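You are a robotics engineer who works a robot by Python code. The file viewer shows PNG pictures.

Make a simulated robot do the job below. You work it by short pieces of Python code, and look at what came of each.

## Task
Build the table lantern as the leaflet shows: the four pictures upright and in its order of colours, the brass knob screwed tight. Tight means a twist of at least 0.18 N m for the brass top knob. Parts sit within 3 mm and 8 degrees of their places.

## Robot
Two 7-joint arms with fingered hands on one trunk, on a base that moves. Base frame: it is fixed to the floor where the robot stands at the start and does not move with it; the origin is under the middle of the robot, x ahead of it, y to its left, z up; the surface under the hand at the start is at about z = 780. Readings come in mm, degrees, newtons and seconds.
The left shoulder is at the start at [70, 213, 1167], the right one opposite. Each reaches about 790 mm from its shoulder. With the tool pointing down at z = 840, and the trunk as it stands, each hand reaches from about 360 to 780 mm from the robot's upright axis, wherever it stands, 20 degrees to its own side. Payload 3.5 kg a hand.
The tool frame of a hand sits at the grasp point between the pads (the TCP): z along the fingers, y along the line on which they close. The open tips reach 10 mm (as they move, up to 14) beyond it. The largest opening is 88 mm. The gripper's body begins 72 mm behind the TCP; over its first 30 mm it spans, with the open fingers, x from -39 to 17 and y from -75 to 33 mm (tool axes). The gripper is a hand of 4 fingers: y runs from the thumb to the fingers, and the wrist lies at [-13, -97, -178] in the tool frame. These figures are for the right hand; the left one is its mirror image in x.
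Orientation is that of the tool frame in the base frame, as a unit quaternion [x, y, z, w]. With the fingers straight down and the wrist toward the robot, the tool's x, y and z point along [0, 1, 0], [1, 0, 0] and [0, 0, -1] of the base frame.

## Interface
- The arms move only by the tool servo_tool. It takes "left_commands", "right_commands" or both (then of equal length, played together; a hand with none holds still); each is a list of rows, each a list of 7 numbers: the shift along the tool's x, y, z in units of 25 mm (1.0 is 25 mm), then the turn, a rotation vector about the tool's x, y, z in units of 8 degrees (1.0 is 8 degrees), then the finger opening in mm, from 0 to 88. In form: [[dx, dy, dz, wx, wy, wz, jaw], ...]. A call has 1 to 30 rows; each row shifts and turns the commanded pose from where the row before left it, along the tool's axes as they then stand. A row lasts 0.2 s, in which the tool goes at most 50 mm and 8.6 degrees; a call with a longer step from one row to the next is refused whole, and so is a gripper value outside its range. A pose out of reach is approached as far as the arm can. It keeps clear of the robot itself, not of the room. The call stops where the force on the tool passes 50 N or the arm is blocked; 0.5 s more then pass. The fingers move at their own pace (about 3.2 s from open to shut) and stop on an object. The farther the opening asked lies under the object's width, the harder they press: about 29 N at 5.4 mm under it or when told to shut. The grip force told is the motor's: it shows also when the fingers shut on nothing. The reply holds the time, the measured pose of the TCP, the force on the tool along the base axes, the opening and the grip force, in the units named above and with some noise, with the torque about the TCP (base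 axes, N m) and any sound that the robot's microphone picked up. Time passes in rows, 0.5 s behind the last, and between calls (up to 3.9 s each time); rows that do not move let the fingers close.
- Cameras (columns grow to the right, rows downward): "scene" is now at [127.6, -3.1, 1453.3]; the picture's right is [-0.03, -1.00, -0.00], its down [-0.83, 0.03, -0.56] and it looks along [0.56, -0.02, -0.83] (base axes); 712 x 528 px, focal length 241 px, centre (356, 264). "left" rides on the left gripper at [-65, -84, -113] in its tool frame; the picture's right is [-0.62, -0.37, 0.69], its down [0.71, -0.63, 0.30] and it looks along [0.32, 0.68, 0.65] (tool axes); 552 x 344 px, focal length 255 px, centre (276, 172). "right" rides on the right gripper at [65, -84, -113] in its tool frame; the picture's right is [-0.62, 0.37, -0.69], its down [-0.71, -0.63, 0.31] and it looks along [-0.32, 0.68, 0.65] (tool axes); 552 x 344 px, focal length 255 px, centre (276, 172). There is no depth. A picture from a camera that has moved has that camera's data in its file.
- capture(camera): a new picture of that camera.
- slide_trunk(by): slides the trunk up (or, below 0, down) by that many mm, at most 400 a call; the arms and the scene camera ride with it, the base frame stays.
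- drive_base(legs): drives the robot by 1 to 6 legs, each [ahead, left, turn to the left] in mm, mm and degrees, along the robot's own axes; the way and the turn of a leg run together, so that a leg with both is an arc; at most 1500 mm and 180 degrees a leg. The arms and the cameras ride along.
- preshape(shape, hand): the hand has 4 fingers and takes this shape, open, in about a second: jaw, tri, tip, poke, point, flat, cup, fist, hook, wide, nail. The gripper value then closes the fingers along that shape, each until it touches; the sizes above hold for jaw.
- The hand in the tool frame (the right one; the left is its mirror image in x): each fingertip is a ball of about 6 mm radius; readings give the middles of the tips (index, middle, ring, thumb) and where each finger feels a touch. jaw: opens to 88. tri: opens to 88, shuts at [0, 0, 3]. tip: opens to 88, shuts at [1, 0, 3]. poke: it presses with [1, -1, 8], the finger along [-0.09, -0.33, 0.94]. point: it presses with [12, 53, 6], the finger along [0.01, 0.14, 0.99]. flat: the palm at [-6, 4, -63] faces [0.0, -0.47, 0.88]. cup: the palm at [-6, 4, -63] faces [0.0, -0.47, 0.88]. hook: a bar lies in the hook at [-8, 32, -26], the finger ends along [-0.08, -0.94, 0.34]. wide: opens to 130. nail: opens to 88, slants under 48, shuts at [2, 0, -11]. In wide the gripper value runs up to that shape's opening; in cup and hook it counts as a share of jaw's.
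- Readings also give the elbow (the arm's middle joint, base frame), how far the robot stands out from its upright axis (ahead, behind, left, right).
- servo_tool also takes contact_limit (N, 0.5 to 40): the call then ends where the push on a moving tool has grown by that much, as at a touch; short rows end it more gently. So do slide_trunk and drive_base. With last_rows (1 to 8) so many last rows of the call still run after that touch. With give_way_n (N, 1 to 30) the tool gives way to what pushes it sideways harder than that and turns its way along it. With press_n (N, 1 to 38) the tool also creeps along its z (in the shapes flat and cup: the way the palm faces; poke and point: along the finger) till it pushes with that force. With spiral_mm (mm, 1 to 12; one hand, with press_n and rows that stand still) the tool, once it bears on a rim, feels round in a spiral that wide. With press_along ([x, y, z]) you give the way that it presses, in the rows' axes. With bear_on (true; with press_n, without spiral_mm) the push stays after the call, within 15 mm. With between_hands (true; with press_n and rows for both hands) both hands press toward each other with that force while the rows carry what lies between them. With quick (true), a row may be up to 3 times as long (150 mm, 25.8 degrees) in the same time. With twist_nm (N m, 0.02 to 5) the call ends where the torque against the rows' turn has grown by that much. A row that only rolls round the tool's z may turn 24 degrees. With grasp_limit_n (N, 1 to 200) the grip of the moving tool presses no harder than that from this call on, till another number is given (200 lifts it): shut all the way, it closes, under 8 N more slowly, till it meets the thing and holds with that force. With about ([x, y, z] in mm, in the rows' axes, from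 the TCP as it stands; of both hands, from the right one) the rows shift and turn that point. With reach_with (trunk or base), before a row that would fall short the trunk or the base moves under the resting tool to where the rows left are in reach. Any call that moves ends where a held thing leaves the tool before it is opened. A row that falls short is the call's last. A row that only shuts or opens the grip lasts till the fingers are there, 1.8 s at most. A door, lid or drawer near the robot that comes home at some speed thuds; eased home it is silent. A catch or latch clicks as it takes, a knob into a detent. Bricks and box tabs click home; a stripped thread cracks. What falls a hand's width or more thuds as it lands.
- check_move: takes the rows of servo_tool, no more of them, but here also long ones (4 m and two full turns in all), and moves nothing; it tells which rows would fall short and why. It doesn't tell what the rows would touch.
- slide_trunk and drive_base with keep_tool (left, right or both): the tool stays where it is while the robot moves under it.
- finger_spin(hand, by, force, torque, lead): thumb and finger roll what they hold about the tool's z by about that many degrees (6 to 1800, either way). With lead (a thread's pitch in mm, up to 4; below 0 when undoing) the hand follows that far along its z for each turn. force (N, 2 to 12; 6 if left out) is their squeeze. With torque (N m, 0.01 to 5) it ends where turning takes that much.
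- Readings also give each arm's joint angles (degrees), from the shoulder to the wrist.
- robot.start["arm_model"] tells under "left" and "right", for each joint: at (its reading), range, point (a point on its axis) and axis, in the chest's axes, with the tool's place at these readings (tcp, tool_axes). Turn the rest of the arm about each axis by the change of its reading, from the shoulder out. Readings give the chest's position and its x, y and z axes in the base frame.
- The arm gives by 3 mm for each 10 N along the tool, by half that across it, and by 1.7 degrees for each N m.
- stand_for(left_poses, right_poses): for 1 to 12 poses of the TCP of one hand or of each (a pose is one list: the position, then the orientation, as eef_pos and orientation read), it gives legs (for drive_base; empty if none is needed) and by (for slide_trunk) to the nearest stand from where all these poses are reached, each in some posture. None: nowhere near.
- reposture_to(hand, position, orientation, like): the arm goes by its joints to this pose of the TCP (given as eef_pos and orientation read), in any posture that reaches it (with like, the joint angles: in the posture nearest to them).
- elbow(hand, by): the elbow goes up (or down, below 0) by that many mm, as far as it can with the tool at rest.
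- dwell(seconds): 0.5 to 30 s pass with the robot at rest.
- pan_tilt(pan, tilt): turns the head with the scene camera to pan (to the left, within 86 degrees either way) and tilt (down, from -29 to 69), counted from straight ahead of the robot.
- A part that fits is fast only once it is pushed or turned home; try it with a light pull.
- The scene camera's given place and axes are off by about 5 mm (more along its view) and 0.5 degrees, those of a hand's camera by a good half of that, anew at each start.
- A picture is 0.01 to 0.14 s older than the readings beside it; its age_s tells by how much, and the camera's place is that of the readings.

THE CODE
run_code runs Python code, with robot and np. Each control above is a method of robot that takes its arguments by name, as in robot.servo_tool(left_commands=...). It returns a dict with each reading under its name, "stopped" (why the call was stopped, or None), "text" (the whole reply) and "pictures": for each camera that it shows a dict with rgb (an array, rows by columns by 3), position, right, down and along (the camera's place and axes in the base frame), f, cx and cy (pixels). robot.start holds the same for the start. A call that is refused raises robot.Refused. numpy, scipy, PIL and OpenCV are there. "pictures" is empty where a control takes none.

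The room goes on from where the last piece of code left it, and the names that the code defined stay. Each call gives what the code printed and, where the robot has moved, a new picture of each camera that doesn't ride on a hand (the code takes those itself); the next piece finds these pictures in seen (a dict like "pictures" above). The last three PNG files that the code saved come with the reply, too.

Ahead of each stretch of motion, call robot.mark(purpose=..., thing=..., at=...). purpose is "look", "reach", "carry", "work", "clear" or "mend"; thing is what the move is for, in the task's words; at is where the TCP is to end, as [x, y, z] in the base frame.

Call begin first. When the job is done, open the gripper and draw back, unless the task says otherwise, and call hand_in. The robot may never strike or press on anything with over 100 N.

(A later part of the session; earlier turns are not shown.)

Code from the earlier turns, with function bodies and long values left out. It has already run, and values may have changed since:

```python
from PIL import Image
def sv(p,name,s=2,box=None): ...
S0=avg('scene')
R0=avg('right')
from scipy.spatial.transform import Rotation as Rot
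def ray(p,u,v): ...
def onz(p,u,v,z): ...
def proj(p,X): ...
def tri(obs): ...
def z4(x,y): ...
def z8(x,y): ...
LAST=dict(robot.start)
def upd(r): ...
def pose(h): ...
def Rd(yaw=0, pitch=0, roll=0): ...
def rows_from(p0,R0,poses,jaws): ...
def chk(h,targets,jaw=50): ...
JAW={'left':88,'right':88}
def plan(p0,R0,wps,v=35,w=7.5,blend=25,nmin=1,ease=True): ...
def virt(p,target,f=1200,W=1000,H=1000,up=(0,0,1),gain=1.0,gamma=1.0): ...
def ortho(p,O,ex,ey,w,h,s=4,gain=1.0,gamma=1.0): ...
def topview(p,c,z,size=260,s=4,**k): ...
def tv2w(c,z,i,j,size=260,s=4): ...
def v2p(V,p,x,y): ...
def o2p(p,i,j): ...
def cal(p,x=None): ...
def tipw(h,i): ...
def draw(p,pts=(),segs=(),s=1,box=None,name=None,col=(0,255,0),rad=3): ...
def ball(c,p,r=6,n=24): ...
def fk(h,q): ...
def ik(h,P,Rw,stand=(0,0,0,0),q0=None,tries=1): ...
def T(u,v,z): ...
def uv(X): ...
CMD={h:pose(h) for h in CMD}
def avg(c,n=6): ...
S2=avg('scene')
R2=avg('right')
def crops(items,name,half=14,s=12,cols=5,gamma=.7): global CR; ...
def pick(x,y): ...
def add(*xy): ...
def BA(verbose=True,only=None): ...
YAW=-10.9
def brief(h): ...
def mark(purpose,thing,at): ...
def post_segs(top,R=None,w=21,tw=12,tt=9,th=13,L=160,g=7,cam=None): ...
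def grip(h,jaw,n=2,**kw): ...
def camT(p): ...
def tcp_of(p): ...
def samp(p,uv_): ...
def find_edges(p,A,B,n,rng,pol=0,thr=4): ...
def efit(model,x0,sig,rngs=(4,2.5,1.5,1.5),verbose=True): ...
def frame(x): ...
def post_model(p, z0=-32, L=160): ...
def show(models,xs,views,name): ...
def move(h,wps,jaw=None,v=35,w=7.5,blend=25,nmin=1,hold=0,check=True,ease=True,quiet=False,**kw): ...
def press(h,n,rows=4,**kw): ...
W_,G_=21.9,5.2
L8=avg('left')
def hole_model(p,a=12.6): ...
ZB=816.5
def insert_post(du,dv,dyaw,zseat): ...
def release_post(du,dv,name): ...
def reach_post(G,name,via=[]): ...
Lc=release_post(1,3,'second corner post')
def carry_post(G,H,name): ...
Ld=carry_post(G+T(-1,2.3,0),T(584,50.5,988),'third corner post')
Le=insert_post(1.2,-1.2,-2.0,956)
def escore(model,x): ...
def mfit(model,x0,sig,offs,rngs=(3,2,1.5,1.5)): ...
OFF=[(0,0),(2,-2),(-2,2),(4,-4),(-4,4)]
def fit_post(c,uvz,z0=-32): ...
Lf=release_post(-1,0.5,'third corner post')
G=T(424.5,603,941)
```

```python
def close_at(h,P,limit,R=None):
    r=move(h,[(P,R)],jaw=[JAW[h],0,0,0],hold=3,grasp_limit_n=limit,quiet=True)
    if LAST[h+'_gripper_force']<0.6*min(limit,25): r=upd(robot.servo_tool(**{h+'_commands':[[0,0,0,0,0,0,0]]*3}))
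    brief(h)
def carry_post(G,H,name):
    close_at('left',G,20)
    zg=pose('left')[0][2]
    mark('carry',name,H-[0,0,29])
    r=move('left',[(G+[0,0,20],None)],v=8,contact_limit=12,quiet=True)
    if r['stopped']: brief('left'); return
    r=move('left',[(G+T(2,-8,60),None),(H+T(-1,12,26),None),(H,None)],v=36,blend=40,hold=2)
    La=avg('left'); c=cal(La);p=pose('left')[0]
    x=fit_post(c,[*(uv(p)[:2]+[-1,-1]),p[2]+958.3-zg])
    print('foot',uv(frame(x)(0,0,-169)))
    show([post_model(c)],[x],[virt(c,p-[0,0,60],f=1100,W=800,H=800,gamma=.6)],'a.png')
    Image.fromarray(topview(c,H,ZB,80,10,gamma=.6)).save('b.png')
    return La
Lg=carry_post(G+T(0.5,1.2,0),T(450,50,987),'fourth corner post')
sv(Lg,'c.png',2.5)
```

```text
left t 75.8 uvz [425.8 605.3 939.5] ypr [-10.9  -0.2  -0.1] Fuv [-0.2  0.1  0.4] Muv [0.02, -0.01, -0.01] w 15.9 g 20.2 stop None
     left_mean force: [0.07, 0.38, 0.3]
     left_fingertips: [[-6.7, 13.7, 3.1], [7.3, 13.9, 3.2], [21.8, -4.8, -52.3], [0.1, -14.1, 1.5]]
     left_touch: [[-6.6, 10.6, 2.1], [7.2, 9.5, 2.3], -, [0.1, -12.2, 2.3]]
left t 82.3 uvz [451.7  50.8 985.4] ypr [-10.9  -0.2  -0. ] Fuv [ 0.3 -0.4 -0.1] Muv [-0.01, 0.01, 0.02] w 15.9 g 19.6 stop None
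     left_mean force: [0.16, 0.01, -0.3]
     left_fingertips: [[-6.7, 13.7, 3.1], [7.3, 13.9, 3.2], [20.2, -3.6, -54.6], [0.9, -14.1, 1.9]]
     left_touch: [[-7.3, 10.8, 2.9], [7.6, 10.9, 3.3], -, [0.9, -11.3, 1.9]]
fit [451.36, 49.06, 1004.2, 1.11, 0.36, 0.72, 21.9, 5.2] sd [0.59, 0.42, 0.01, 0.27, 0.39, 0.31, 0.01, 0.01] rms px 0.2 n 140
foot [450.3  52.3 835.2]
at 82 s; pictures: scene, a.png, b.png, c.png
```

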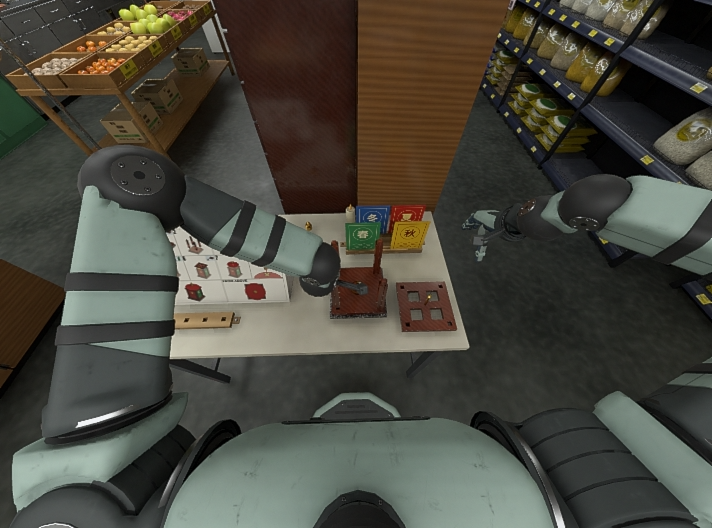

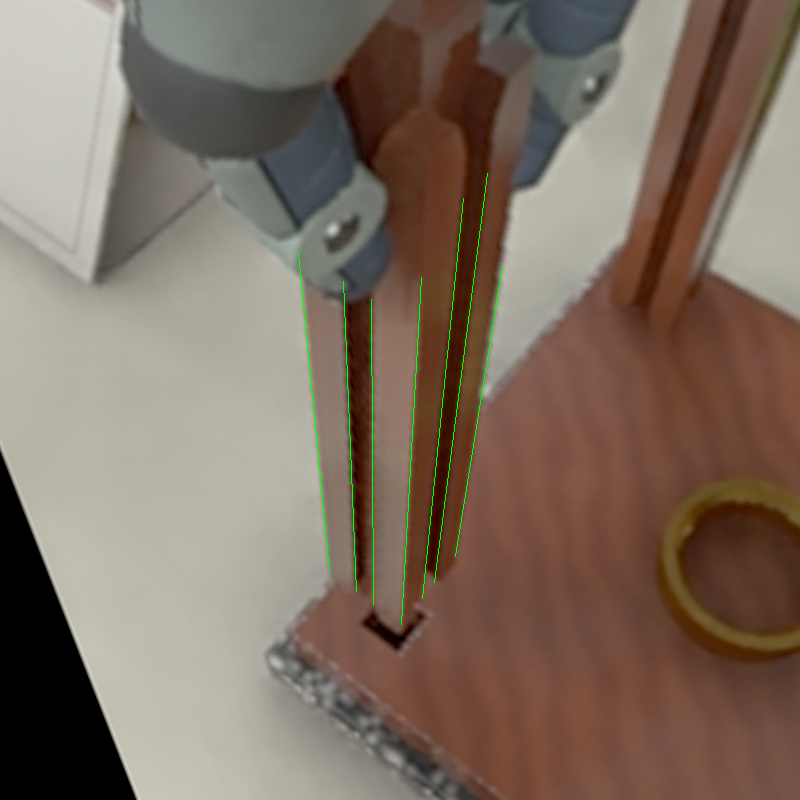

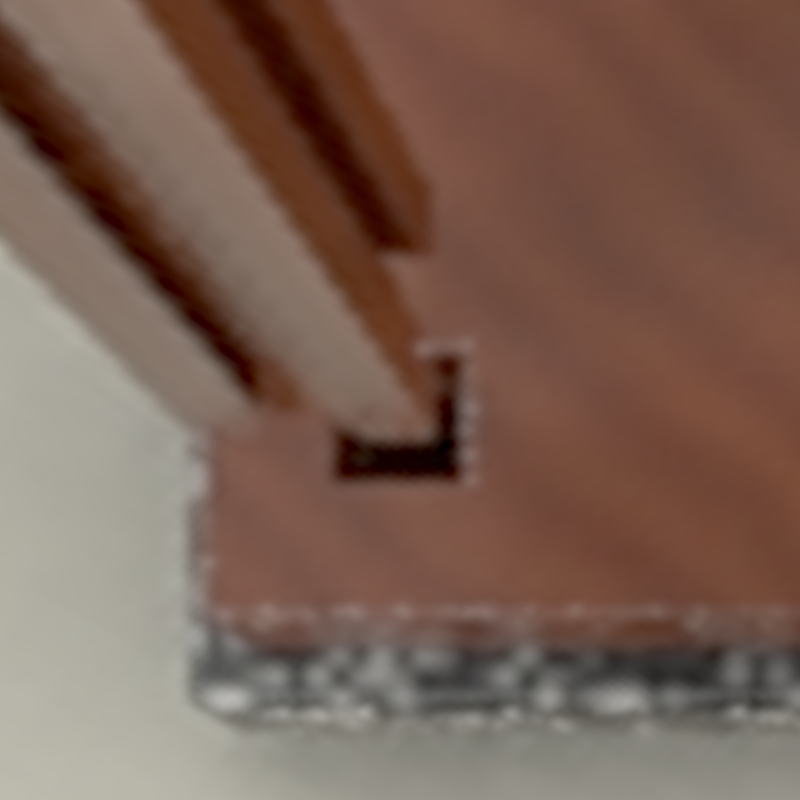

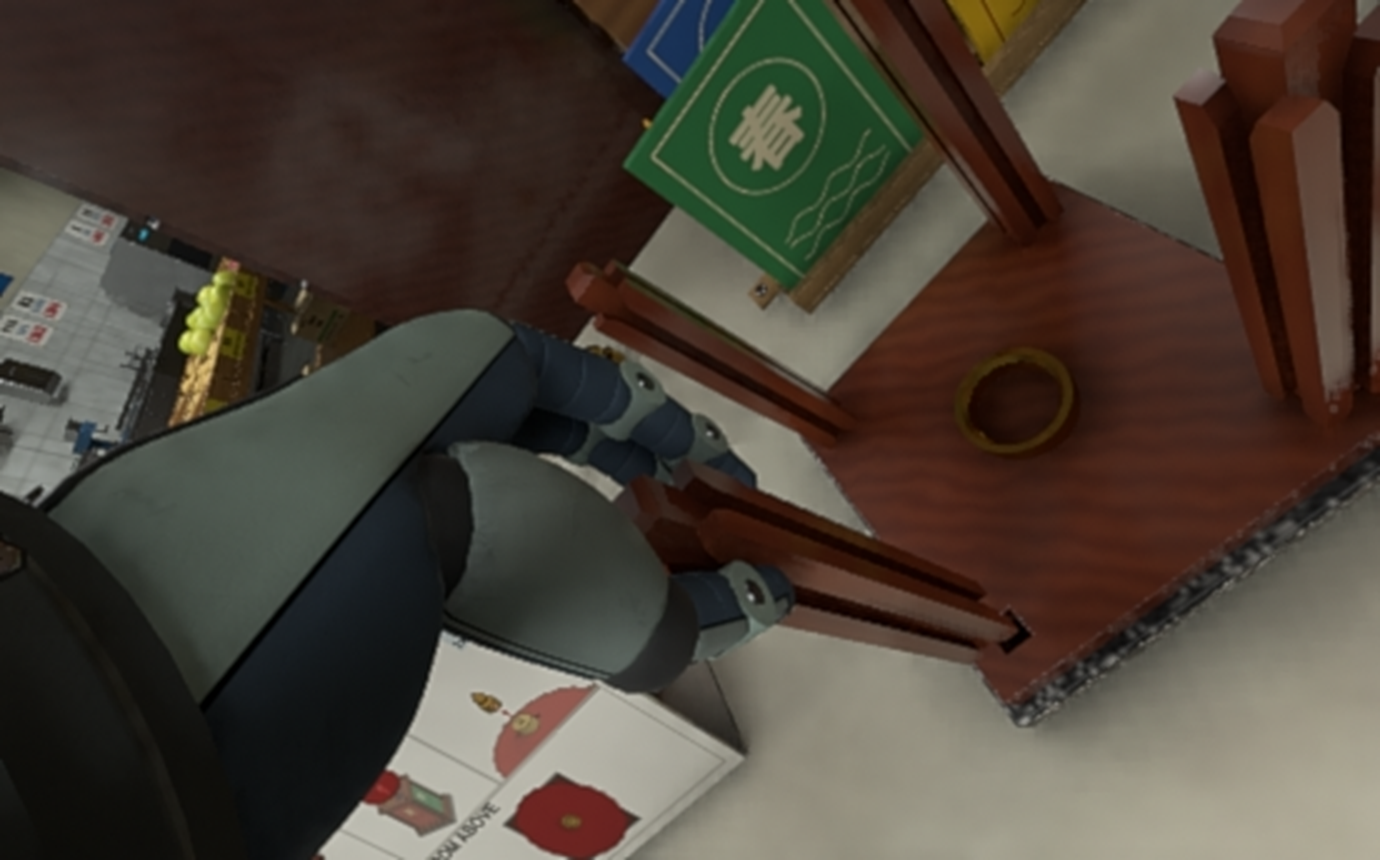

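```python
Lh=insert_post(-1.7,-2.0,-0.5,955.5)
x=fit_post(cal(Lh),[448,48,975])
```

```text
left t 84.2 uvz [447.8  47.5 970.1] ypr [-11.2  -0.2   0.1] Fuv [1.  0.3 2.4] Muv [0.0, 0.0, 0.02] w 16.6 g 19.6 stop stopped in row 7 (left hand): the force on the tool changed by as much as was asked; the commanded pose now lies on the row's line, as far along as the tool got
     left_fingertips: [[-6.7, 13.7, 3.1], [7.3, 13.9, 3.2], [20.2, -3.6, -54.6], [0.7, -13.0, 2.1]]
     left_touch: [[-7.0, 9.9, 2.7], [8.3, 10.7, 3.8], -, [0.3, -11.0, 2.3]]
     stopped in row 7 (left hand): the force on the tool changed by as much as was asked; the commanded pose now lies on the row's line, as far along as the tool got
fit [448.94, 48.83, 990.1, 0.81, 1.45, -0.59, 21.9, 5.2] sd [0.66, 0.45, 0.01, 0.3, 0.43, 0.31, 0.01, 0.01] rms px 0.21 n 139
foot [444.7  51.2 821.2] cmd [448.3  48.  971.7]
fit [448.95, 49.26, 975.0, 0.65, 1.75, -0.56, 21.9, 5.2] sd [0.62, 0.43, 0.01, 0.31, 0.44, 0.32, 0.01, 0.01] rms px 0.31 n 136
at 84 s; pictures: scene, a.png
```

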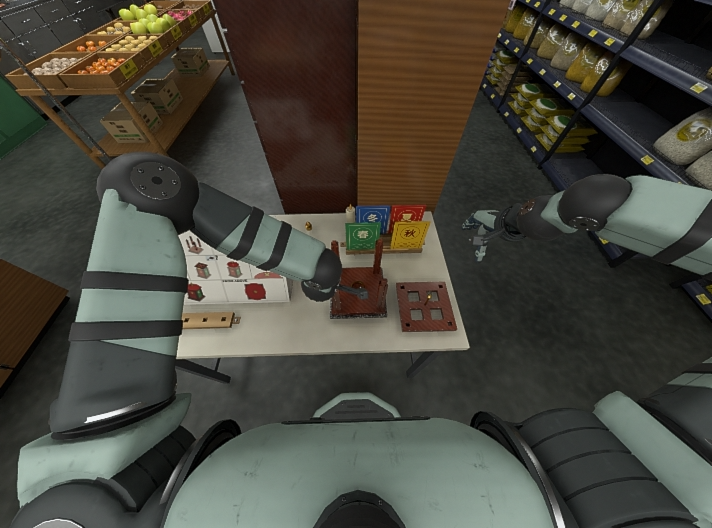

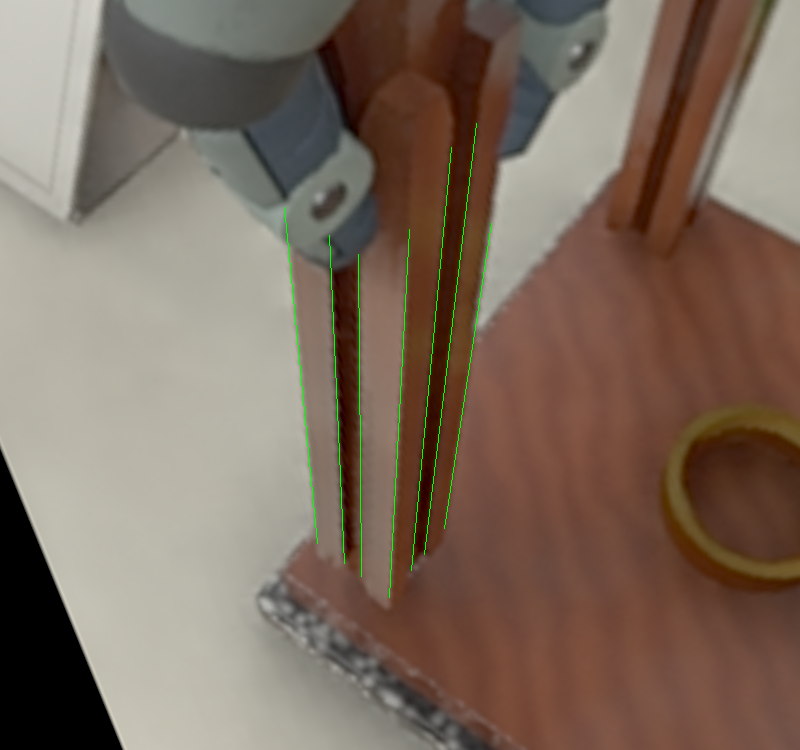

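```python
c=cal(Lh); x=fit_post(c,[448,48,989]); print(uv(frame(x)(0,0,-172)))
Image.fromarray(np.hstack([topview(c,T(450,50,0),ZB,80,10,gamma=.6),topview(c,T(450,50,0),ZB+14.5,80,10,gamma=.6)])).save('b.png')
```

```text
fit [449.22, 49.01, 989.0, 0.71, 1.64, -0.65, 21.9, 5.2] sd [0.62, 0.42, 0.01, 0.29, 0.41, 0.31, 0.01, 0.01] rms px 0.24 n 140
[444.3  51.2 817.1]
at 84 s; pictures: b.png
```

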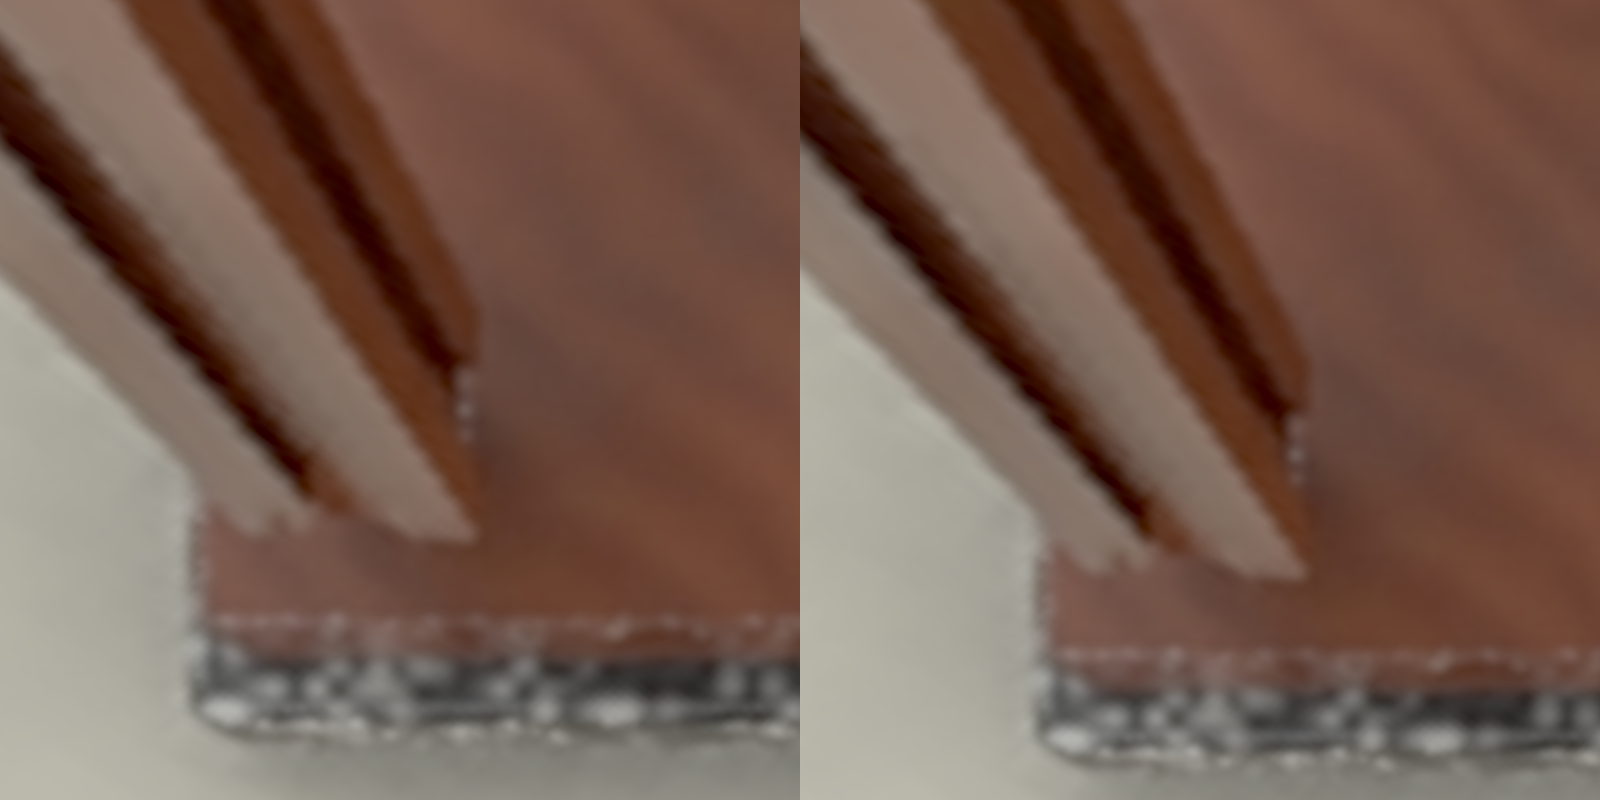

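```python
mark('mend','fourth corner post',T(451,48,956))
r=move('left',[(CMD['left'][0]+T(2.5,0,3.5),None)],v=3,hold=1)
Li=avg('left'); c=cal(Li); q=uv(pose('left')[0]); x=fit_post(c,[q[0],q[1],q[2]+19]); print(uv(frame(x)(0,0,-172)))
Image.fromarray(np.hstack([topview(c,T(450,50,0),ZB,80,10,gamma=.6),topview(c,T(450,50,0),q[2]-139,80,10,gamma=.6)])).save('b.png')
```

```text
left t 85.1 uvz [449.8  48.  971.7] ypr [-11.3  -0.2   0.1] Fuv [-0.1 -0.8  0.1] Muv [0.04, 0.03, 0.01] w 16.6 g 20.2 stop None
     left_fingertips: [[-6.7, 13.7, 3.1], [7.3, 13.9, 3.2], [20.2, -3.6, -54.6], [1.3, -14.3, 1.4]]
     left_touch: [[-7.5, 9.7, 3.2], [8.5, 9.0, 3.0], -, [0.5, -11.5, 1.4]]
fit [449.23, 47.87, 990.7, 1.18, 0.77, 0.03, 21.9, 5.2] sd [0.61, 0.42, 0.01, 0.29, 0.41, 0.3, 0.01, 0.01] rms px 0.21 n 139
[446.9  51.4 818.8]
at 85 s; pictures: scene, b.png
```

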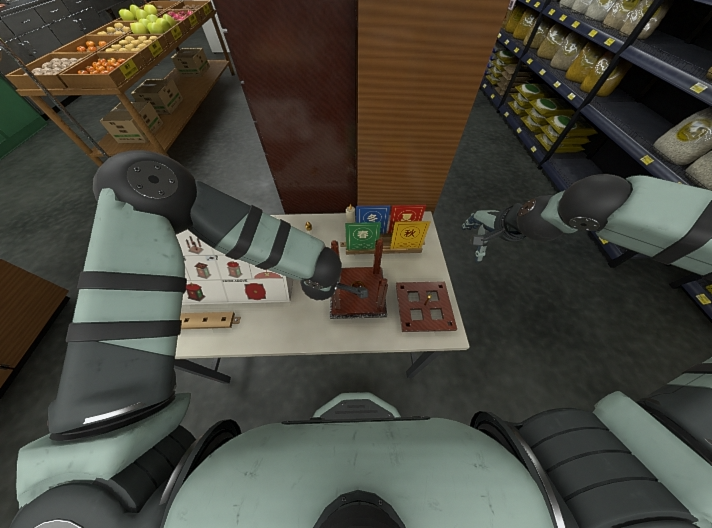

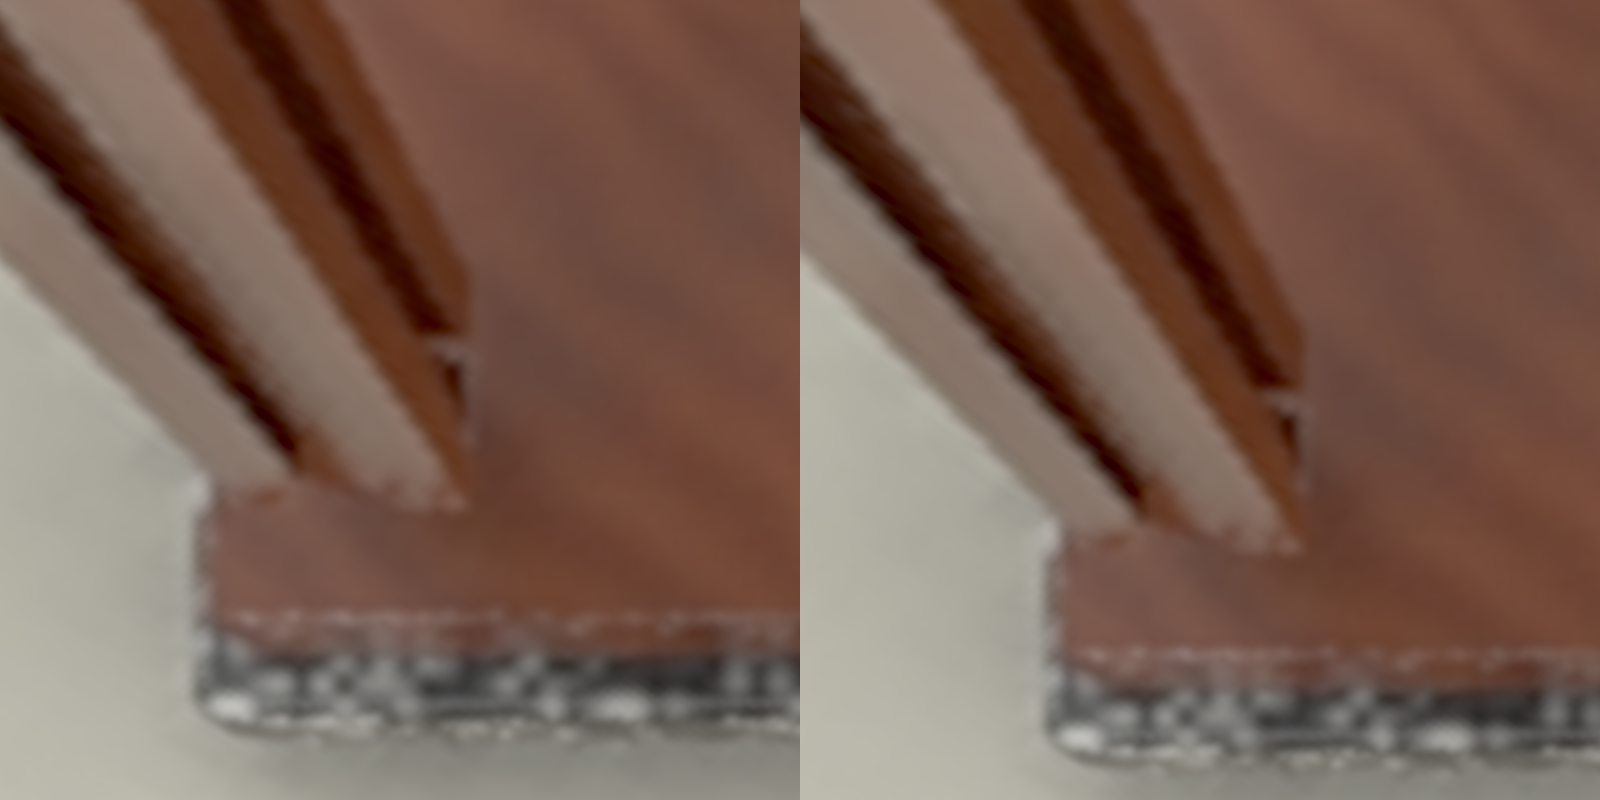

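```python
P0=CMD['left'][0]+T(1.9,-1.0,0)
r=move('left',[(P0,None),(P0-[0,0,26],None)],v=4,blend=1,contact_limit=9)
Lj=avg('left'); c=cal(Lj); q=uv(pose('left')[0]); x=fit_post(c,[q[0],q[1],q[2]+19]); print(uv(frame(x)(0,0,-172)),uv(CMD['left'][0]))
```

```text
left t 86.6 uvz [452.7  47.3 967.7] ypr [-11.3  -0.2  -0. ] Fuv [ 0.4 -0.5 -1. ] Muv [-0.02, -0.01, 0.03] w 16.2 g 19.9 stop stopped in row 5 (left hand): the force on the tool changed by as much as was asked; the commanded pose now lies on the row's line, as far along as the tool got
     left_fingertips: [[-7.3, 14.1, 2.9], [7.2, 12.3, 2.6], [20.2, -3.6, -54.6], [0.5, -13.5, 1.7]]
     left_touch: [[-7.4, 9.5, 3.3], [6.4, 9.6, 2.5], -, [-0.5, -12.3, 2.0]]
     stopped in row 5 (left hand): the force on the tool changed by as much as was asked; the commanded pose now lies on the row's line, as far along as the tool got
fit [451.7, 46.55, 986.7, 1.07, 0.63, 0.08, 21.9, 5.2] sd [0.59, 0.4, 0.01, 0.27, 0.39, 0.3, 0.01, 0.01] rms px 0.18 n 140
[449.8  49.8 814.7] [452.7  47.  971.2]
at 87 s; pictures: scene
```

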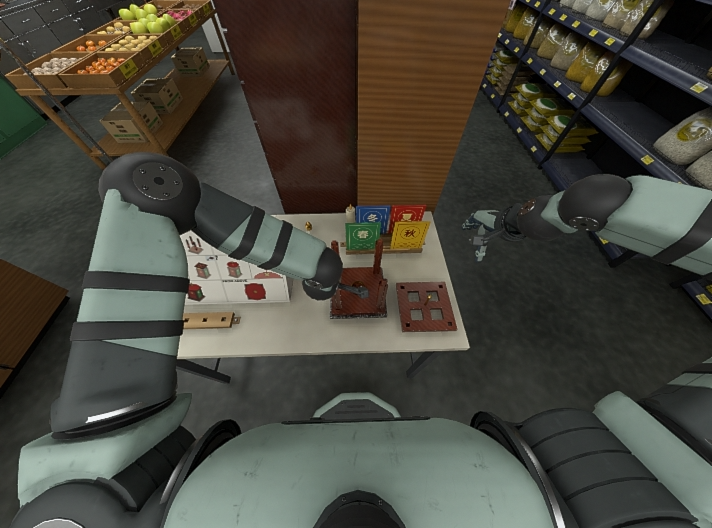

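```python
CMD['left']=(CMD['left'][0]-[0,0,3],CMD['left'][1])
mark('carry','fourth corner post',T(451,49,955.5))
r=move('left',[(CMD['left'][0]+T(-1.5,2,-20),None)],v=4,blend=1,contact_limit=10)
Lj=avg('left'); c=cal(Lj); q=uv(pose('left')[0]); x=fit_post(c,[q[0],q[1],q[2]+19]); print(uv(frame(x)(0,0,-172)),uv(CMD['left'][0]))
```

```text
left t 88.6 uvz [449.8  49.2 956.3] ypr [-11.3  -0.1  -0.1] Fuv [-0.   0.1  3.5] Muv [-0.02, 0.04, -0.04] w 16.0 g 20.1 stop stopped in row 7 (left hand): the force on the tool changed by as much as was asked; the commanded pose now lies on the row's line, as far along as the tool got
     left_fingertips: [[-7.3, 14.1, 2.9], [7.2, 12.3, 2.6], [20.2, -3.6, -54.6], [0.4, -14.8, 1.4]]
     left_touch: [[-6.3, 9.1, 1.8], [7.4, 9.5, 1.5], -, [1.2, -11.8, 1.6]]
     stopped in row 7 (left hand): the force on the tool changed by as much as was asked; the commanded pose now lies on the row's line, as far along as the tool got
fit [450.45, 48.58, 975.3, 1.01, 0.84, -1.08, 21.9, 5.2] sd [0.6, 0.42, 0.01, 0.29, 0.4, 0.31, 0.01, 0.01] rms px 0.26 n 139
[448.   51.6 803.3] [451.8  48.2 956.6]
at 89 s; pictures: scene
```

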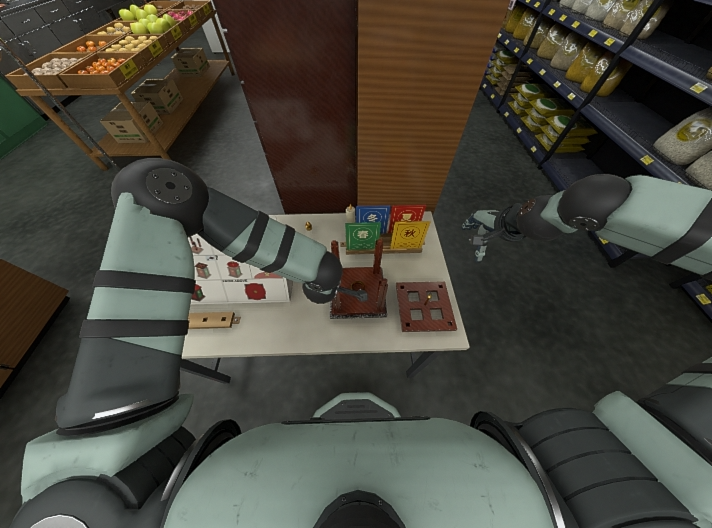

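```python
Lk=release_post(-1.5,2.5,'fourth corner post'); brief('left')
Sk=avg('scene');Rk=avg('right')
def tr(n,*obs):
    X,res=tri([(cal(p),u,v) for p,u,v in obs]); print(n,uv(X),[r.tolist() for r in res]); return X
s2=lambda x,y:(S2,60+x/4,150+y/4)
k=2.5
tr('flame tip',(Ld,709/k,186/k),(Lf,747/k,217/k),s2(1162,217),(S0,*z4(1135,118)))
tr('candle top',(Ld,735/k,209/k),(Lf,771/k,238/k),s2(1163,234),(S0,*z4(1132,138)))
tr('gTL',(Ld,730/k,293/k),(Lf,787/k,330/k),(Lg,625/k,165/k),(R0,403/k,73/k))
tr('gTR',(L8,762/k,342/k),(Lf,1012/k,71/k),(Lc,658/k,217/k),(R0,541/k,275/k),(R2,403/k,50/k))
tr('bTL',(Ld,713/k,133/k),(Lf,762/k,179/k),(Lc,547/k,267/k),(R0,548/k,122/k))
tr('bTR',(L8,745/k,188/k),(Lc,654/k,114/k),(R0,654/k,290/k),(R2,538/k,82/k))
tr('rTL',(L8,756/k,171/k),(Lc,664/k,101/k),(R0,664/k,304/k),(R2,546/k,93/k))
tr('yTL',(L8,843/k,241/k),(Lc,711/k,140/k),(R0,592/k,349/k),(R2,472/k,134/k))
tr('yBL',(L8,990/k,377/k),(Lc,855/k,267/k),(R0,471/k,428/k),(R2,374/k,259/k))
for p,pts in [(Lf,[(420,705),(445,703),(465,735),(474,780)]),(L8,[(385,773),(402,820),(403,850)]),(Ld,[(420,712),(435,770),(433,835)])]:
    print([uv(onz(cal(p),a/k,b/k,787)).round().tolist() for a,b in pts])
sv(Lk,'a.png',2.5)
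```

```text
left t 90.7 uvz [450.2  53.6 955.5] ypr [-10.9  -0.2   0.1] Fuv [-0.1 -0.1 -0.1] Muv [0.05, -0.01, 0.01] w 42.7 g 0.1 stop None
     left_mean force: [-0.09, 0.0, 0.13]
     left_fingertips: [[-7.1, 26.1, 2.9], [6.7, 26.8, 2.7], [20.8, -5.8, -47.4], [-0.8, -27.1, 1.8]]
left t 92.1 uvz [ 450.7   52.4 1020.7] ypr [-10.9  -0.2   0.1] Fuv [ 0.2 -0.3 -0.9] Muv [-0.01, 0.02, 0.02] w 42.6 g 0.0 stop None
     left_fingertips: [[-7.1, 26.1, 2.9], [6.7, 26.8, 2.7], [20.8, -5.8, -47.4], [-0.8, -27.1, 1.8]]
flame tip [857.9   3.  883.6] [[-0.8, 1.3], [0.4, 0.5], [0.4, -0.1], [0.3, -0.2]]
candle top [867.3   3.4 851.9] [[-0.4, 0.9], [0.2, -0.4], [0.2, -0.0], [0.0, -0.1]]
gTL [690.2  19.1 952.5] [[-1.3, 0.5], [1.4, 0.8], [-0.8, -0.2], [0.7, 1.0]]
gTR [696.7 -99.  947.2] [[-1.3, 1.0], [1.5, 0.2], [-1.2, 1.3], [0.8, 1.0], [1.5, 1.3]]
bTL [772.2 -19.5 950.8] [[-1.2, 0.9], [1.4, -0.1], [-0.8, 0.5], [0.9, 1.2]]
bTR [ 771.6 -139.7  949.6] [[-0.8, 1.4], [-0.7, 0.6], [0.7, 1.6], [0.4, 0.1]]
rTL [ 769.1 -149.   951.4] [[-0.1, 1.4], [-1.4, 0.2], [-0.3, 1.0], [1.1, 0.7]]
yTL [ 692.2 -149.   951.6] [[-0.1, 2.3], [-1.0, 0.8], [0.7, 1.8], [1.2, -0.3]]
yBL [ 691.8 -148.9  808.6] [[0.4, 1.6], [-1.1, 0.9], [1.0, 0.9], [1.0, 0.2]]
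[[910.0, 632.0, 787.0], [881.0, 581.0, 787.0], [828.0, 551.0, 787.0], [781.0, 546.0, 787.0]]
[[872.0, 575.0, 787.0], [806.0, 542.0, 787.0], [778.0, 543.0, 787.0]]
[[859.0, 563.0, 787.0], [791.0, 545.0, 787.0], [741.0, 558.0, 787.0]]
at 92 s; pictures: scene, a.png
```

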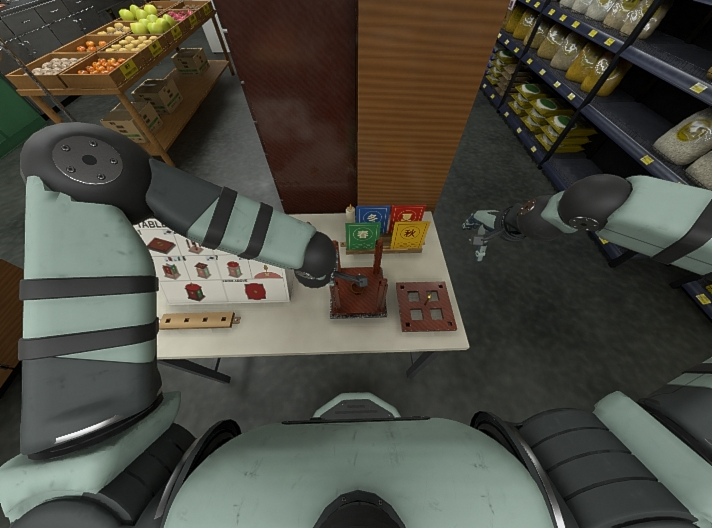

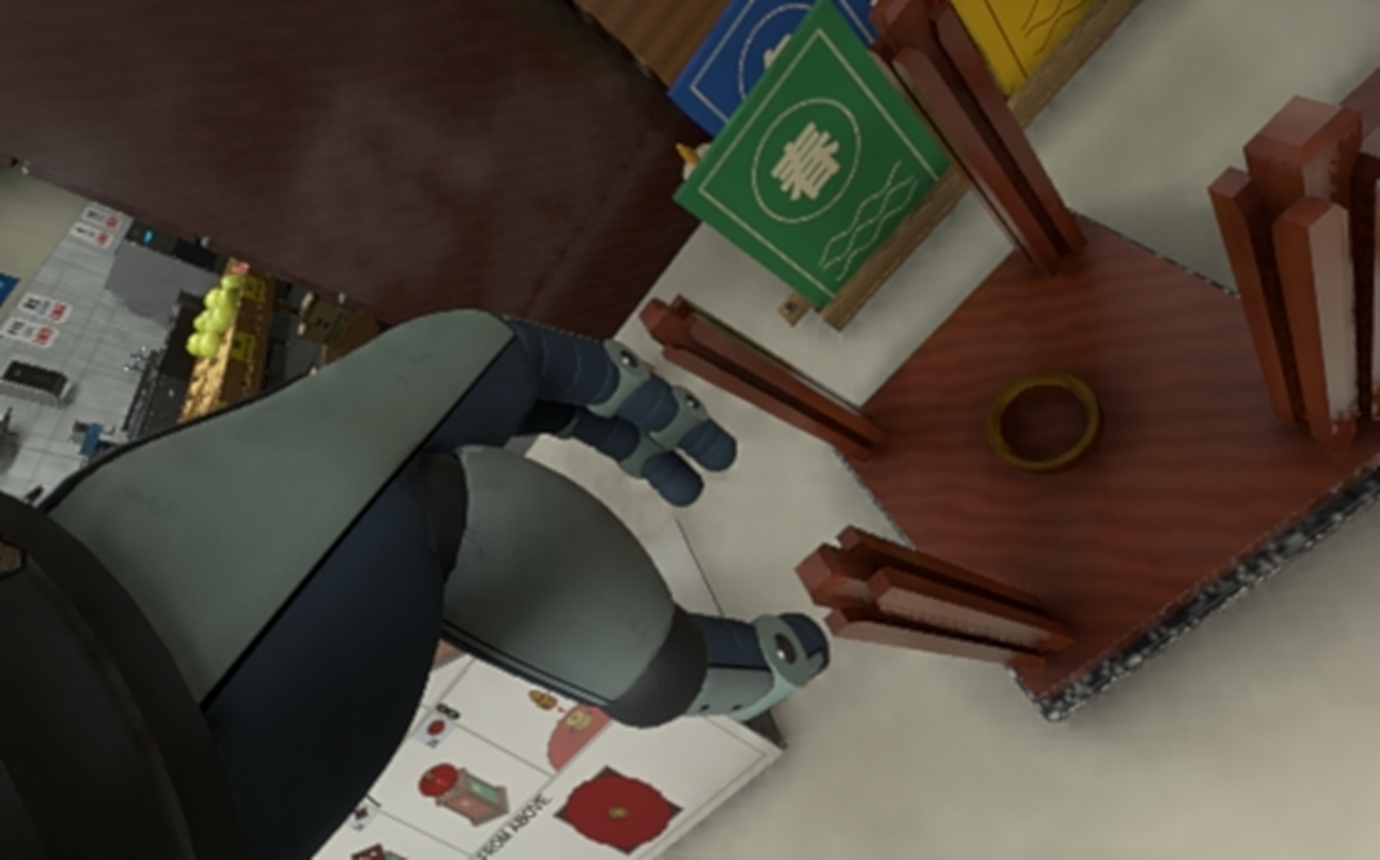

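```python
print(LAST['text'])
def Rt(yaw=0,pitch=0,roll=0): return Rd(YAW+yaw,pitch,roll)
def st(u,v,hd,z): P=T(u,v,0); return (P[0],P[1],YAW+hd,z)
def armpts(h,q,stand):
    Rb=Rot.from_euler('z',stand[2],degrees=True); o=np.array([stand[0],stand[1],1167.3+stand[3]]); pts=fk(h,q)[2]
    return [uv(o+Rb.apply(pts[i])).round().tolist() for i in (1,3,5)]
Pc=T(860,3,845)
for y,pt in [(-50,0),(-50,10)]:
    print(robot.stand_for(left_poses=[[*map(float,Pc),*map(float,Rt(y,pt).as_quat())]])['text'])
    for s in [(130,0,0,0),(130,0,-20,80),(110,0,-30,80),(130,20,-30,80),(130,20,-40,80),(110,20,-30,0)]:
        e=ik('left',Pc,Rt(y,pt),st(*s),tries=2); print(y,pt,s,e[:3],e[3].round().tolist(),armpts('left',e[3],st(*s)))
print(uv(onz(cal(S0),423,387,0)),uv(onz(cal(S0),243,353,0)),uv(onz(cal(S2),97,358,781)),uv(onz(cal(S2),470,348,781)),uv(onz(cal(S2),432,211,781)))
sv(Sk,'a.png',5,(240,330,500,450))
```

```text
t: 92.1
left_eef_pos: [452.5, -33.8, 1020.7]
left_orientation: [0.771, 0.637, 0.0, -0.002]
left_wrist_force: [0.1, -0.3, -0.9]
left_moment: [-0.01, 0.02, 0.02]
left_width: 42.6
left_gripper_force: 0.0
left_shape: tri
left_fingertips: [[-7.1, 26.1, 2.9], [6.7, 26.8, 2.7], [20.8, -5.8, -47.4], [-0.8, -27.1, 1.8]]
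left_joint angles: [125.5, 8.2, 54.1, 123.4, 59.5, 20.3, 20.2]
left_elbow: [356.8, 166.9, 1407.5]
right_eef_pos: [419.5, -374.5, 1096.9]
right_orientation: [0.771, 0.637, 0.0, -0.001]
right_wrist_force: [0.0, 0.2, 0.1]
right_moment: [0.0, 0.04, 0.0]
right_width: 87.6
right_gripper_force: 0.1
right_shape: jaw
right_fingertips: [[5.0, 48.3, 2.4], [-9.5, 49.6, 3.0], [-22.6, 49.4, 0.1], [0.3, -50.5, 1.6]]
right_joint angles: [146.4, 58.1, 38.6, 122.5, 54.9, 8.9, -33.0]
right_elbow: [96.9, -478.4, 1378.4]
left joints allow a turn about the tool's z of: [200.0, -80.0]
trunk travel left (down, up): [-812.0, 28.0]
robot x, y, heading: [1.7, -1.7, -11.1]
stands out: [547.0, 265.0, 305.0, 532.0]
chest position: [3.8, -1.7, 1249.5]
chest axes: [[0.9822, -0.1879, -0.0028], [0.1879, 0.9822, 0.0011], [0.0026, -0.0017, 1.0]]
head pan, tilt: [-1.7, 55.7]
legs: [[300.0, 0.0, 0.0], [0.0, 0.0, -15.0]]
by: 0.0
-50 0 (130, 0, 0, 0) (35.4, 4, 9) [80.0, -10.0, 28.0, 11.0, 0.0, -35.0, -53.0] [[197.0, 214.0, 1168.0], [477.0, 152.0, 1094.0], [756.0, 90.0, 1020.0]]
-50 0 (130, 0, -20, 80) (1.4, 4, 10) [72.0, 13.0, 38.0, 12.0, 0.0, -37.0, -61.0] [[266.0, 178.0, 1248.0], [537.0, 132.0, 1136.0], [805.0, 85.0, 1023.0]]
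-50 0 (110, 0, -30, 80) (0.0, 4, 30) [79.0, 32.0, 38.0, 32.0, -1.0, -28.0, -63.0] [[275.0, 152.0, 1248.0], [562.0, 147.0, 1175.0], [807.0, 85.0, 1023.0]]
-50 0 (130, 20, -30, 80) (0.0, 4, 43) [85.0, 32.0, 31.0, 45.0, -3.0, -20.0, -58.0] [[295.0, 172.0, 1248.0], [587.0, 169.0, 1201.0], [807.0, 85.0, 1023.0]]
-50 0 (130, 20, -40, 80) (0.0, 4, 56) [93.0, 45.0, 16.0, 58.0, -13.0, -13.0, -52.0] [[318.0, 141.0, 1248.0], [614.0, 157.0, 1232.0], [807.0, 85.0, 1023.0]]
-50 0 (110, 20, -30, 0) (0.0, 4, 48) [97.0, 34.0, 29.0, 50.0, 3.0, -25.0, -59.0] [[275.0, 172.0, 1168.0], [571.0, 177.0, 1174.0], [807.0, 85.0, 1023.0]]
legs: [[225.0, 0.0, 0.0], [0.0, 0.0, -15.0]]
by: -100.0
-50 10 (130, 0, 0, 0) (23.6, 4, 9) [78.0, -7.0, 41.0, 11.0, 0.0, -32.0, -65.0] [[197.0, 214.0, 1168.0], [476.0, 160.0, 1085.0], [755.0, 107.0, 1003.0]]
-50 10 (130, 0, -20, 80) (0.0, 4, 31) [75.0, 24.0, 50.0, 33.0, -3.0, -22.0, -72.0] [[266.0, 178.0, 1248.0], [548.0, 183.0, 1158.0], [788.0, 108.0, 1003.0]]
-50 10 (110, 0, -30, 80) (0.0, 4, 39) [78.0, 38.0, 40.0, 41.0, -12.0, -19.0, -65.0] [[275.0, 152.0, 1248.0], [561.0, 179.0, 1175.0], [788.0, 108.0, 1003.0]]
-50 10 (130, 20, -30, 80) (0.0, 4, 49) [84.0, 36.0, 28.0, 51.0, -16.0, -10.0, -57.0] [[295.0, 172.0, 1248.0], [586.0, 192.0, 1198.0], [788.0, 108.0, 1003.0]]
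-50 10 (130, 20, -40, 80) (0.0, 4, 60) [91.0, 49.0, 16.0, 62.0, -24.0, -4.0, -55.0] [[318.0, 141.0, 1248.0], [611.0, 179.0, 1223.0], [788.0, 108.0, 1003.0]]
-50 10 (110, 20, -30, 0) (0.0, 4, 56) [98.0, 39.0, 27.0, 58.0, -9.0, -15.0, -59.0] [[275.0, 172.0, 1168.0], [569.0, 206.0, 1174.0], [788.0, 108.0, 1003.0]]
[ 356.3 -303.4    0. ] [369.  741.7   0. ] [318.6 783.8 781. ] [ 315.3 -354.3  781. ] [ 916.3 -360.3  781. ]
at 92 s; pictures: scene, a.png
```

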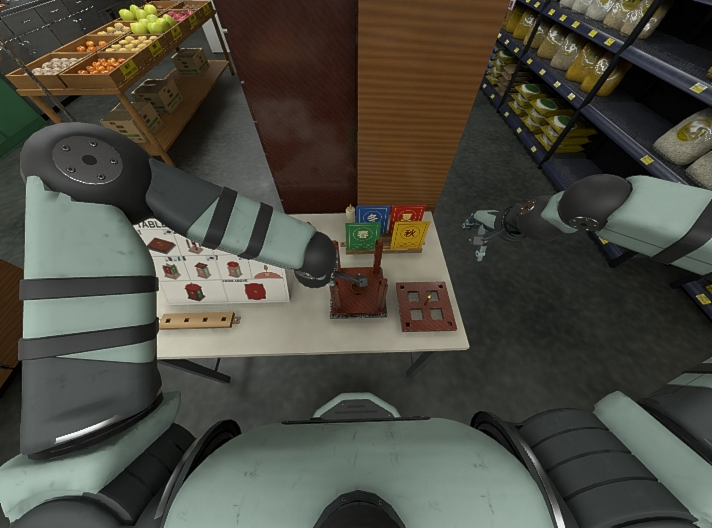

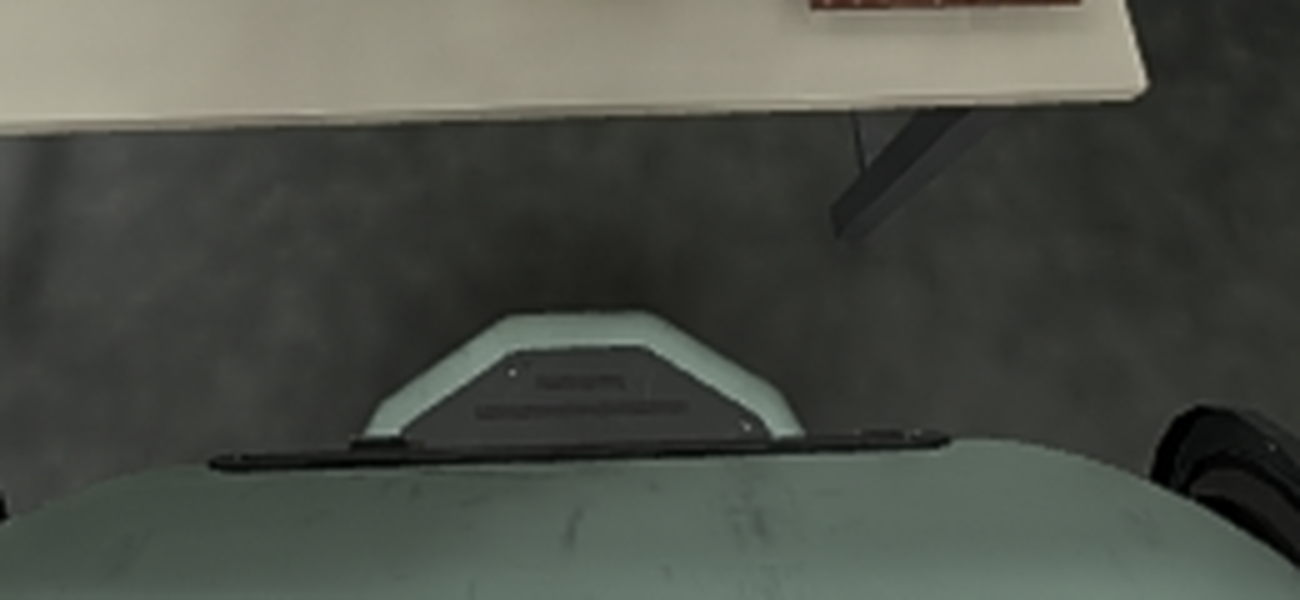

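```python
mark('reach','candle',T(860,3,845))
r=move('left',[(T(675,45,1055),Rt(-35))],jaw=62)
Lm=avg('left')
def drive(legs,**kw):
    off={h:CMD[h][0]-pose(h)[0] for h in CMD}
    r=upd(robot.drive_base(legs=legs,**kw))
    for h in CMD: CMD[h]=pose(h)
    print('stopped',r['stopped'],'robot',LAST['robot x, y, heading'],uv([*LAST['robot x, y, heading'][:2],0])); brief('left');brief('right'); return r
if not r['stopped']:
    r=drive([[108,38,-32]],keep_tool='left')
    Ln=avg('left');Sn=avg('scene'); sv(Ln,'a.png',2.5); print(uv(LAST['left_elbow']))
```

```text
left t 94.5 uvz [ 677.    47.  1053.8] ypr [-46.1  -0.    0.3] Fuv [ 0.2 -0.3 -0.3] Muv [-0.05, 0.01, 0.0] w 59.0 g 0.0 stop None
     left_fingertips: [[-7.0, 36.8, 2.6], [6.9, 36.4, 2.8], [20.8, -5.8, -47.4], [-0.4, -37.5, 1.3]]
stopped None robot [112.8, -13.1, -42.0] [113.2   8.5   0. ]
left t 99.4 uvz [ 675.9   56.1 1053.3] ypr [-45.3   0.1  -0. ] Fuv [0.4 0.1 0.3] Muv [0.02, -0.02, -0.02] w 59.0 g 0.1 stop None
     left_fingertips: [[-7.0, 36.8, 2.6], [6.9, 36.4, 2.8], [20.8, -5.8, -47.4], [-0.4, -37.5, 1.3]]
right t 99.4 uvz [ 379.3 -488.7 1098.1] ypr [-41.8  -0.1   0. ] Fuv [ 0.5 -0.2  0.2] Muv [0.02, 0.0, -0.02] w 87.6 g 0.1 stop None
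     right_fingertips: [[5.0, 48.3, 2.4], [-9.5, 49.6, 3.0], [-22.6, 49.4, 0.1], [0.3, -50.5, 1.6]]
[ 486.   349.8 1334.1]
at 99 s; pictures: scene, a.png
```

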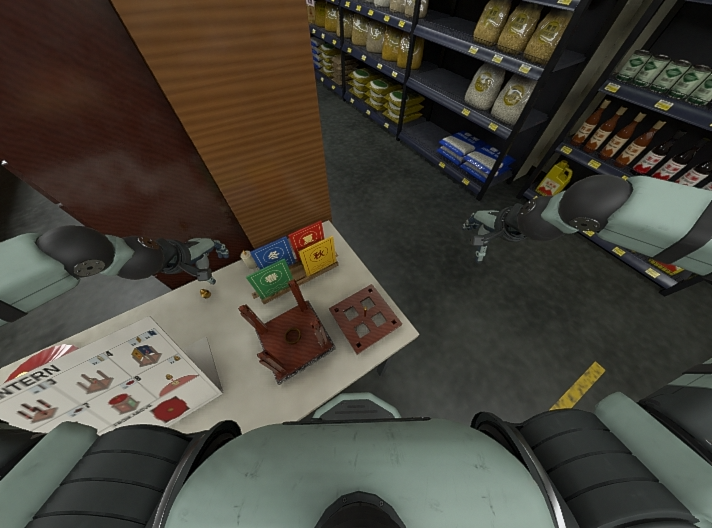

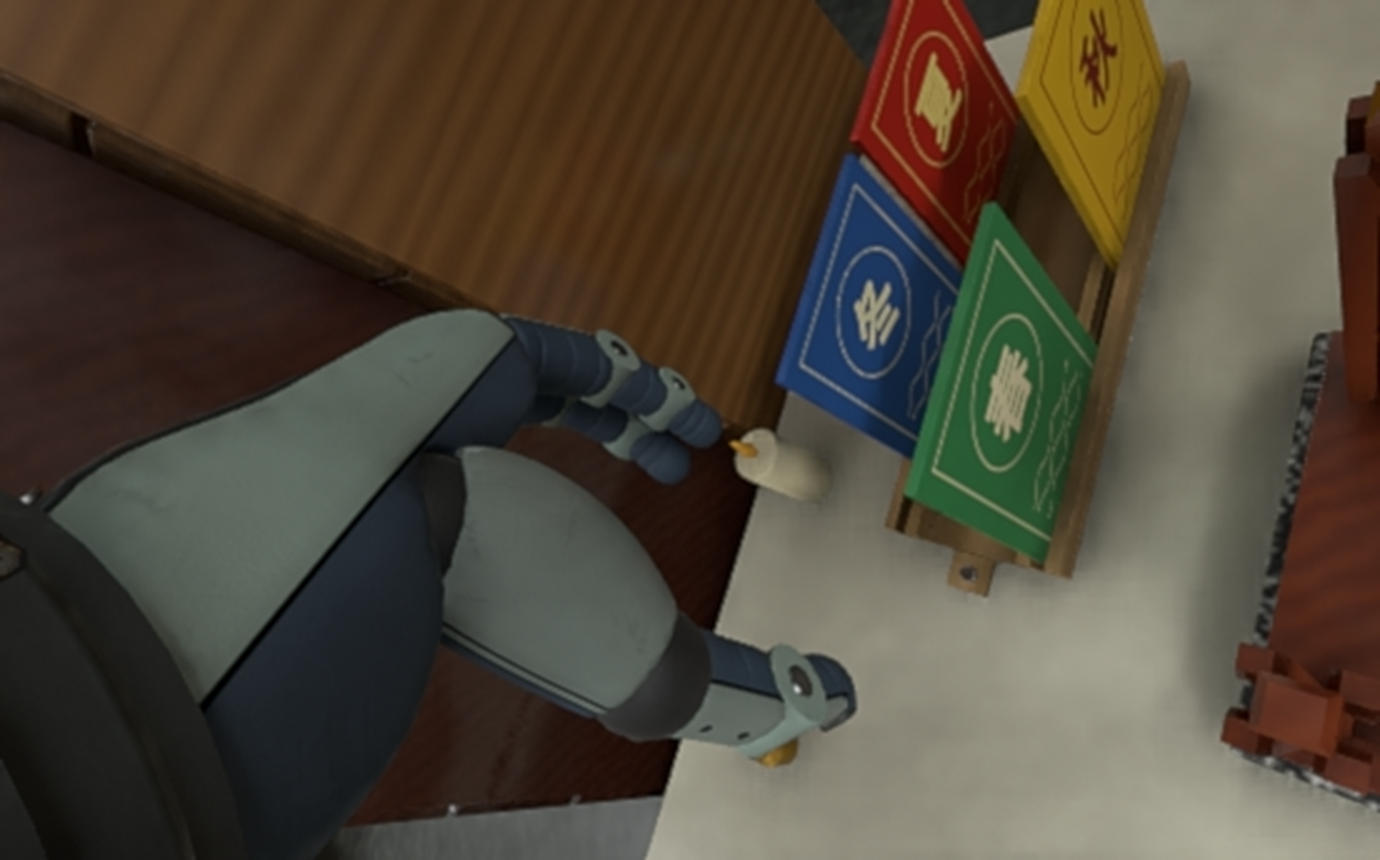

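```python
def circ(c,r,n=24,a0=0,a1=360):
    Q=[np.array(c,float)+r*np.array([np.cos(t),np.sin(t),0]) for t in np.radians(np.linspace(a0,a1,n+1))]
    return list(zip(Q[:-1],Q[1:]))
def cyl_segs(p,u,v,z0,z1,r):
    c0,c1=T(u,v,z0),T(u,v,z1); d=(p['position']-c0)[:2]; a=np.degrees(np.arctan2(d[1],d[0])); b=np.degrees(np.arccos(min(1,r/np.linalg.norm(d))))
    S=[]
    for s in(-1,1):
        e=r*np.array([np.cos(np.radians(a+s*b)),np.sin(np.radians(a+s*b)),0]); S.append((c0+e,c1+e))
    return S,circ(c0,r,8,a-b,a+b),circ(c1,r,16,a,a+360)
def cyl_model(ps):
    def m(x):
        o=[]
        for p in ps:
            S,B,Tp=cyl_segs(p,*x); o+=[(p,a,b,10) for a,b in S]+[(p,a,b,2) for a,b in B+Tp]
        return o
    return m
cn=cal(Ln); print(uv(onz(cn,805/k,476/k,781)),uv(onz(cn,756/k,455/k,856)))
b=uv(onz(cn,805/k,476/k,781))
xc=efit(cyl_model([cn]),[b[0],b[1],781,856,16],[10,10,.01,10,3],rngs=(4,3,2,1.5))
show([cyl_model([cn])],[xc],[virt(cn,T(860,3,830),f=3500,W=700,H=800,gamma=.7)],'a.png')
sv(Sn,'b.png',4,(0,200,420,440))
```

```text
[874.5   1.3 781. ] [859.5   4.5 856. ]
fit [877.01, 4.42, 781.0, 850.19, 14.94] sd [0.57, 0.23, 0.01, 0.79, 0.22] rms px 0.53 n 55
at 99 s; pictures: a.png, b.png
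```

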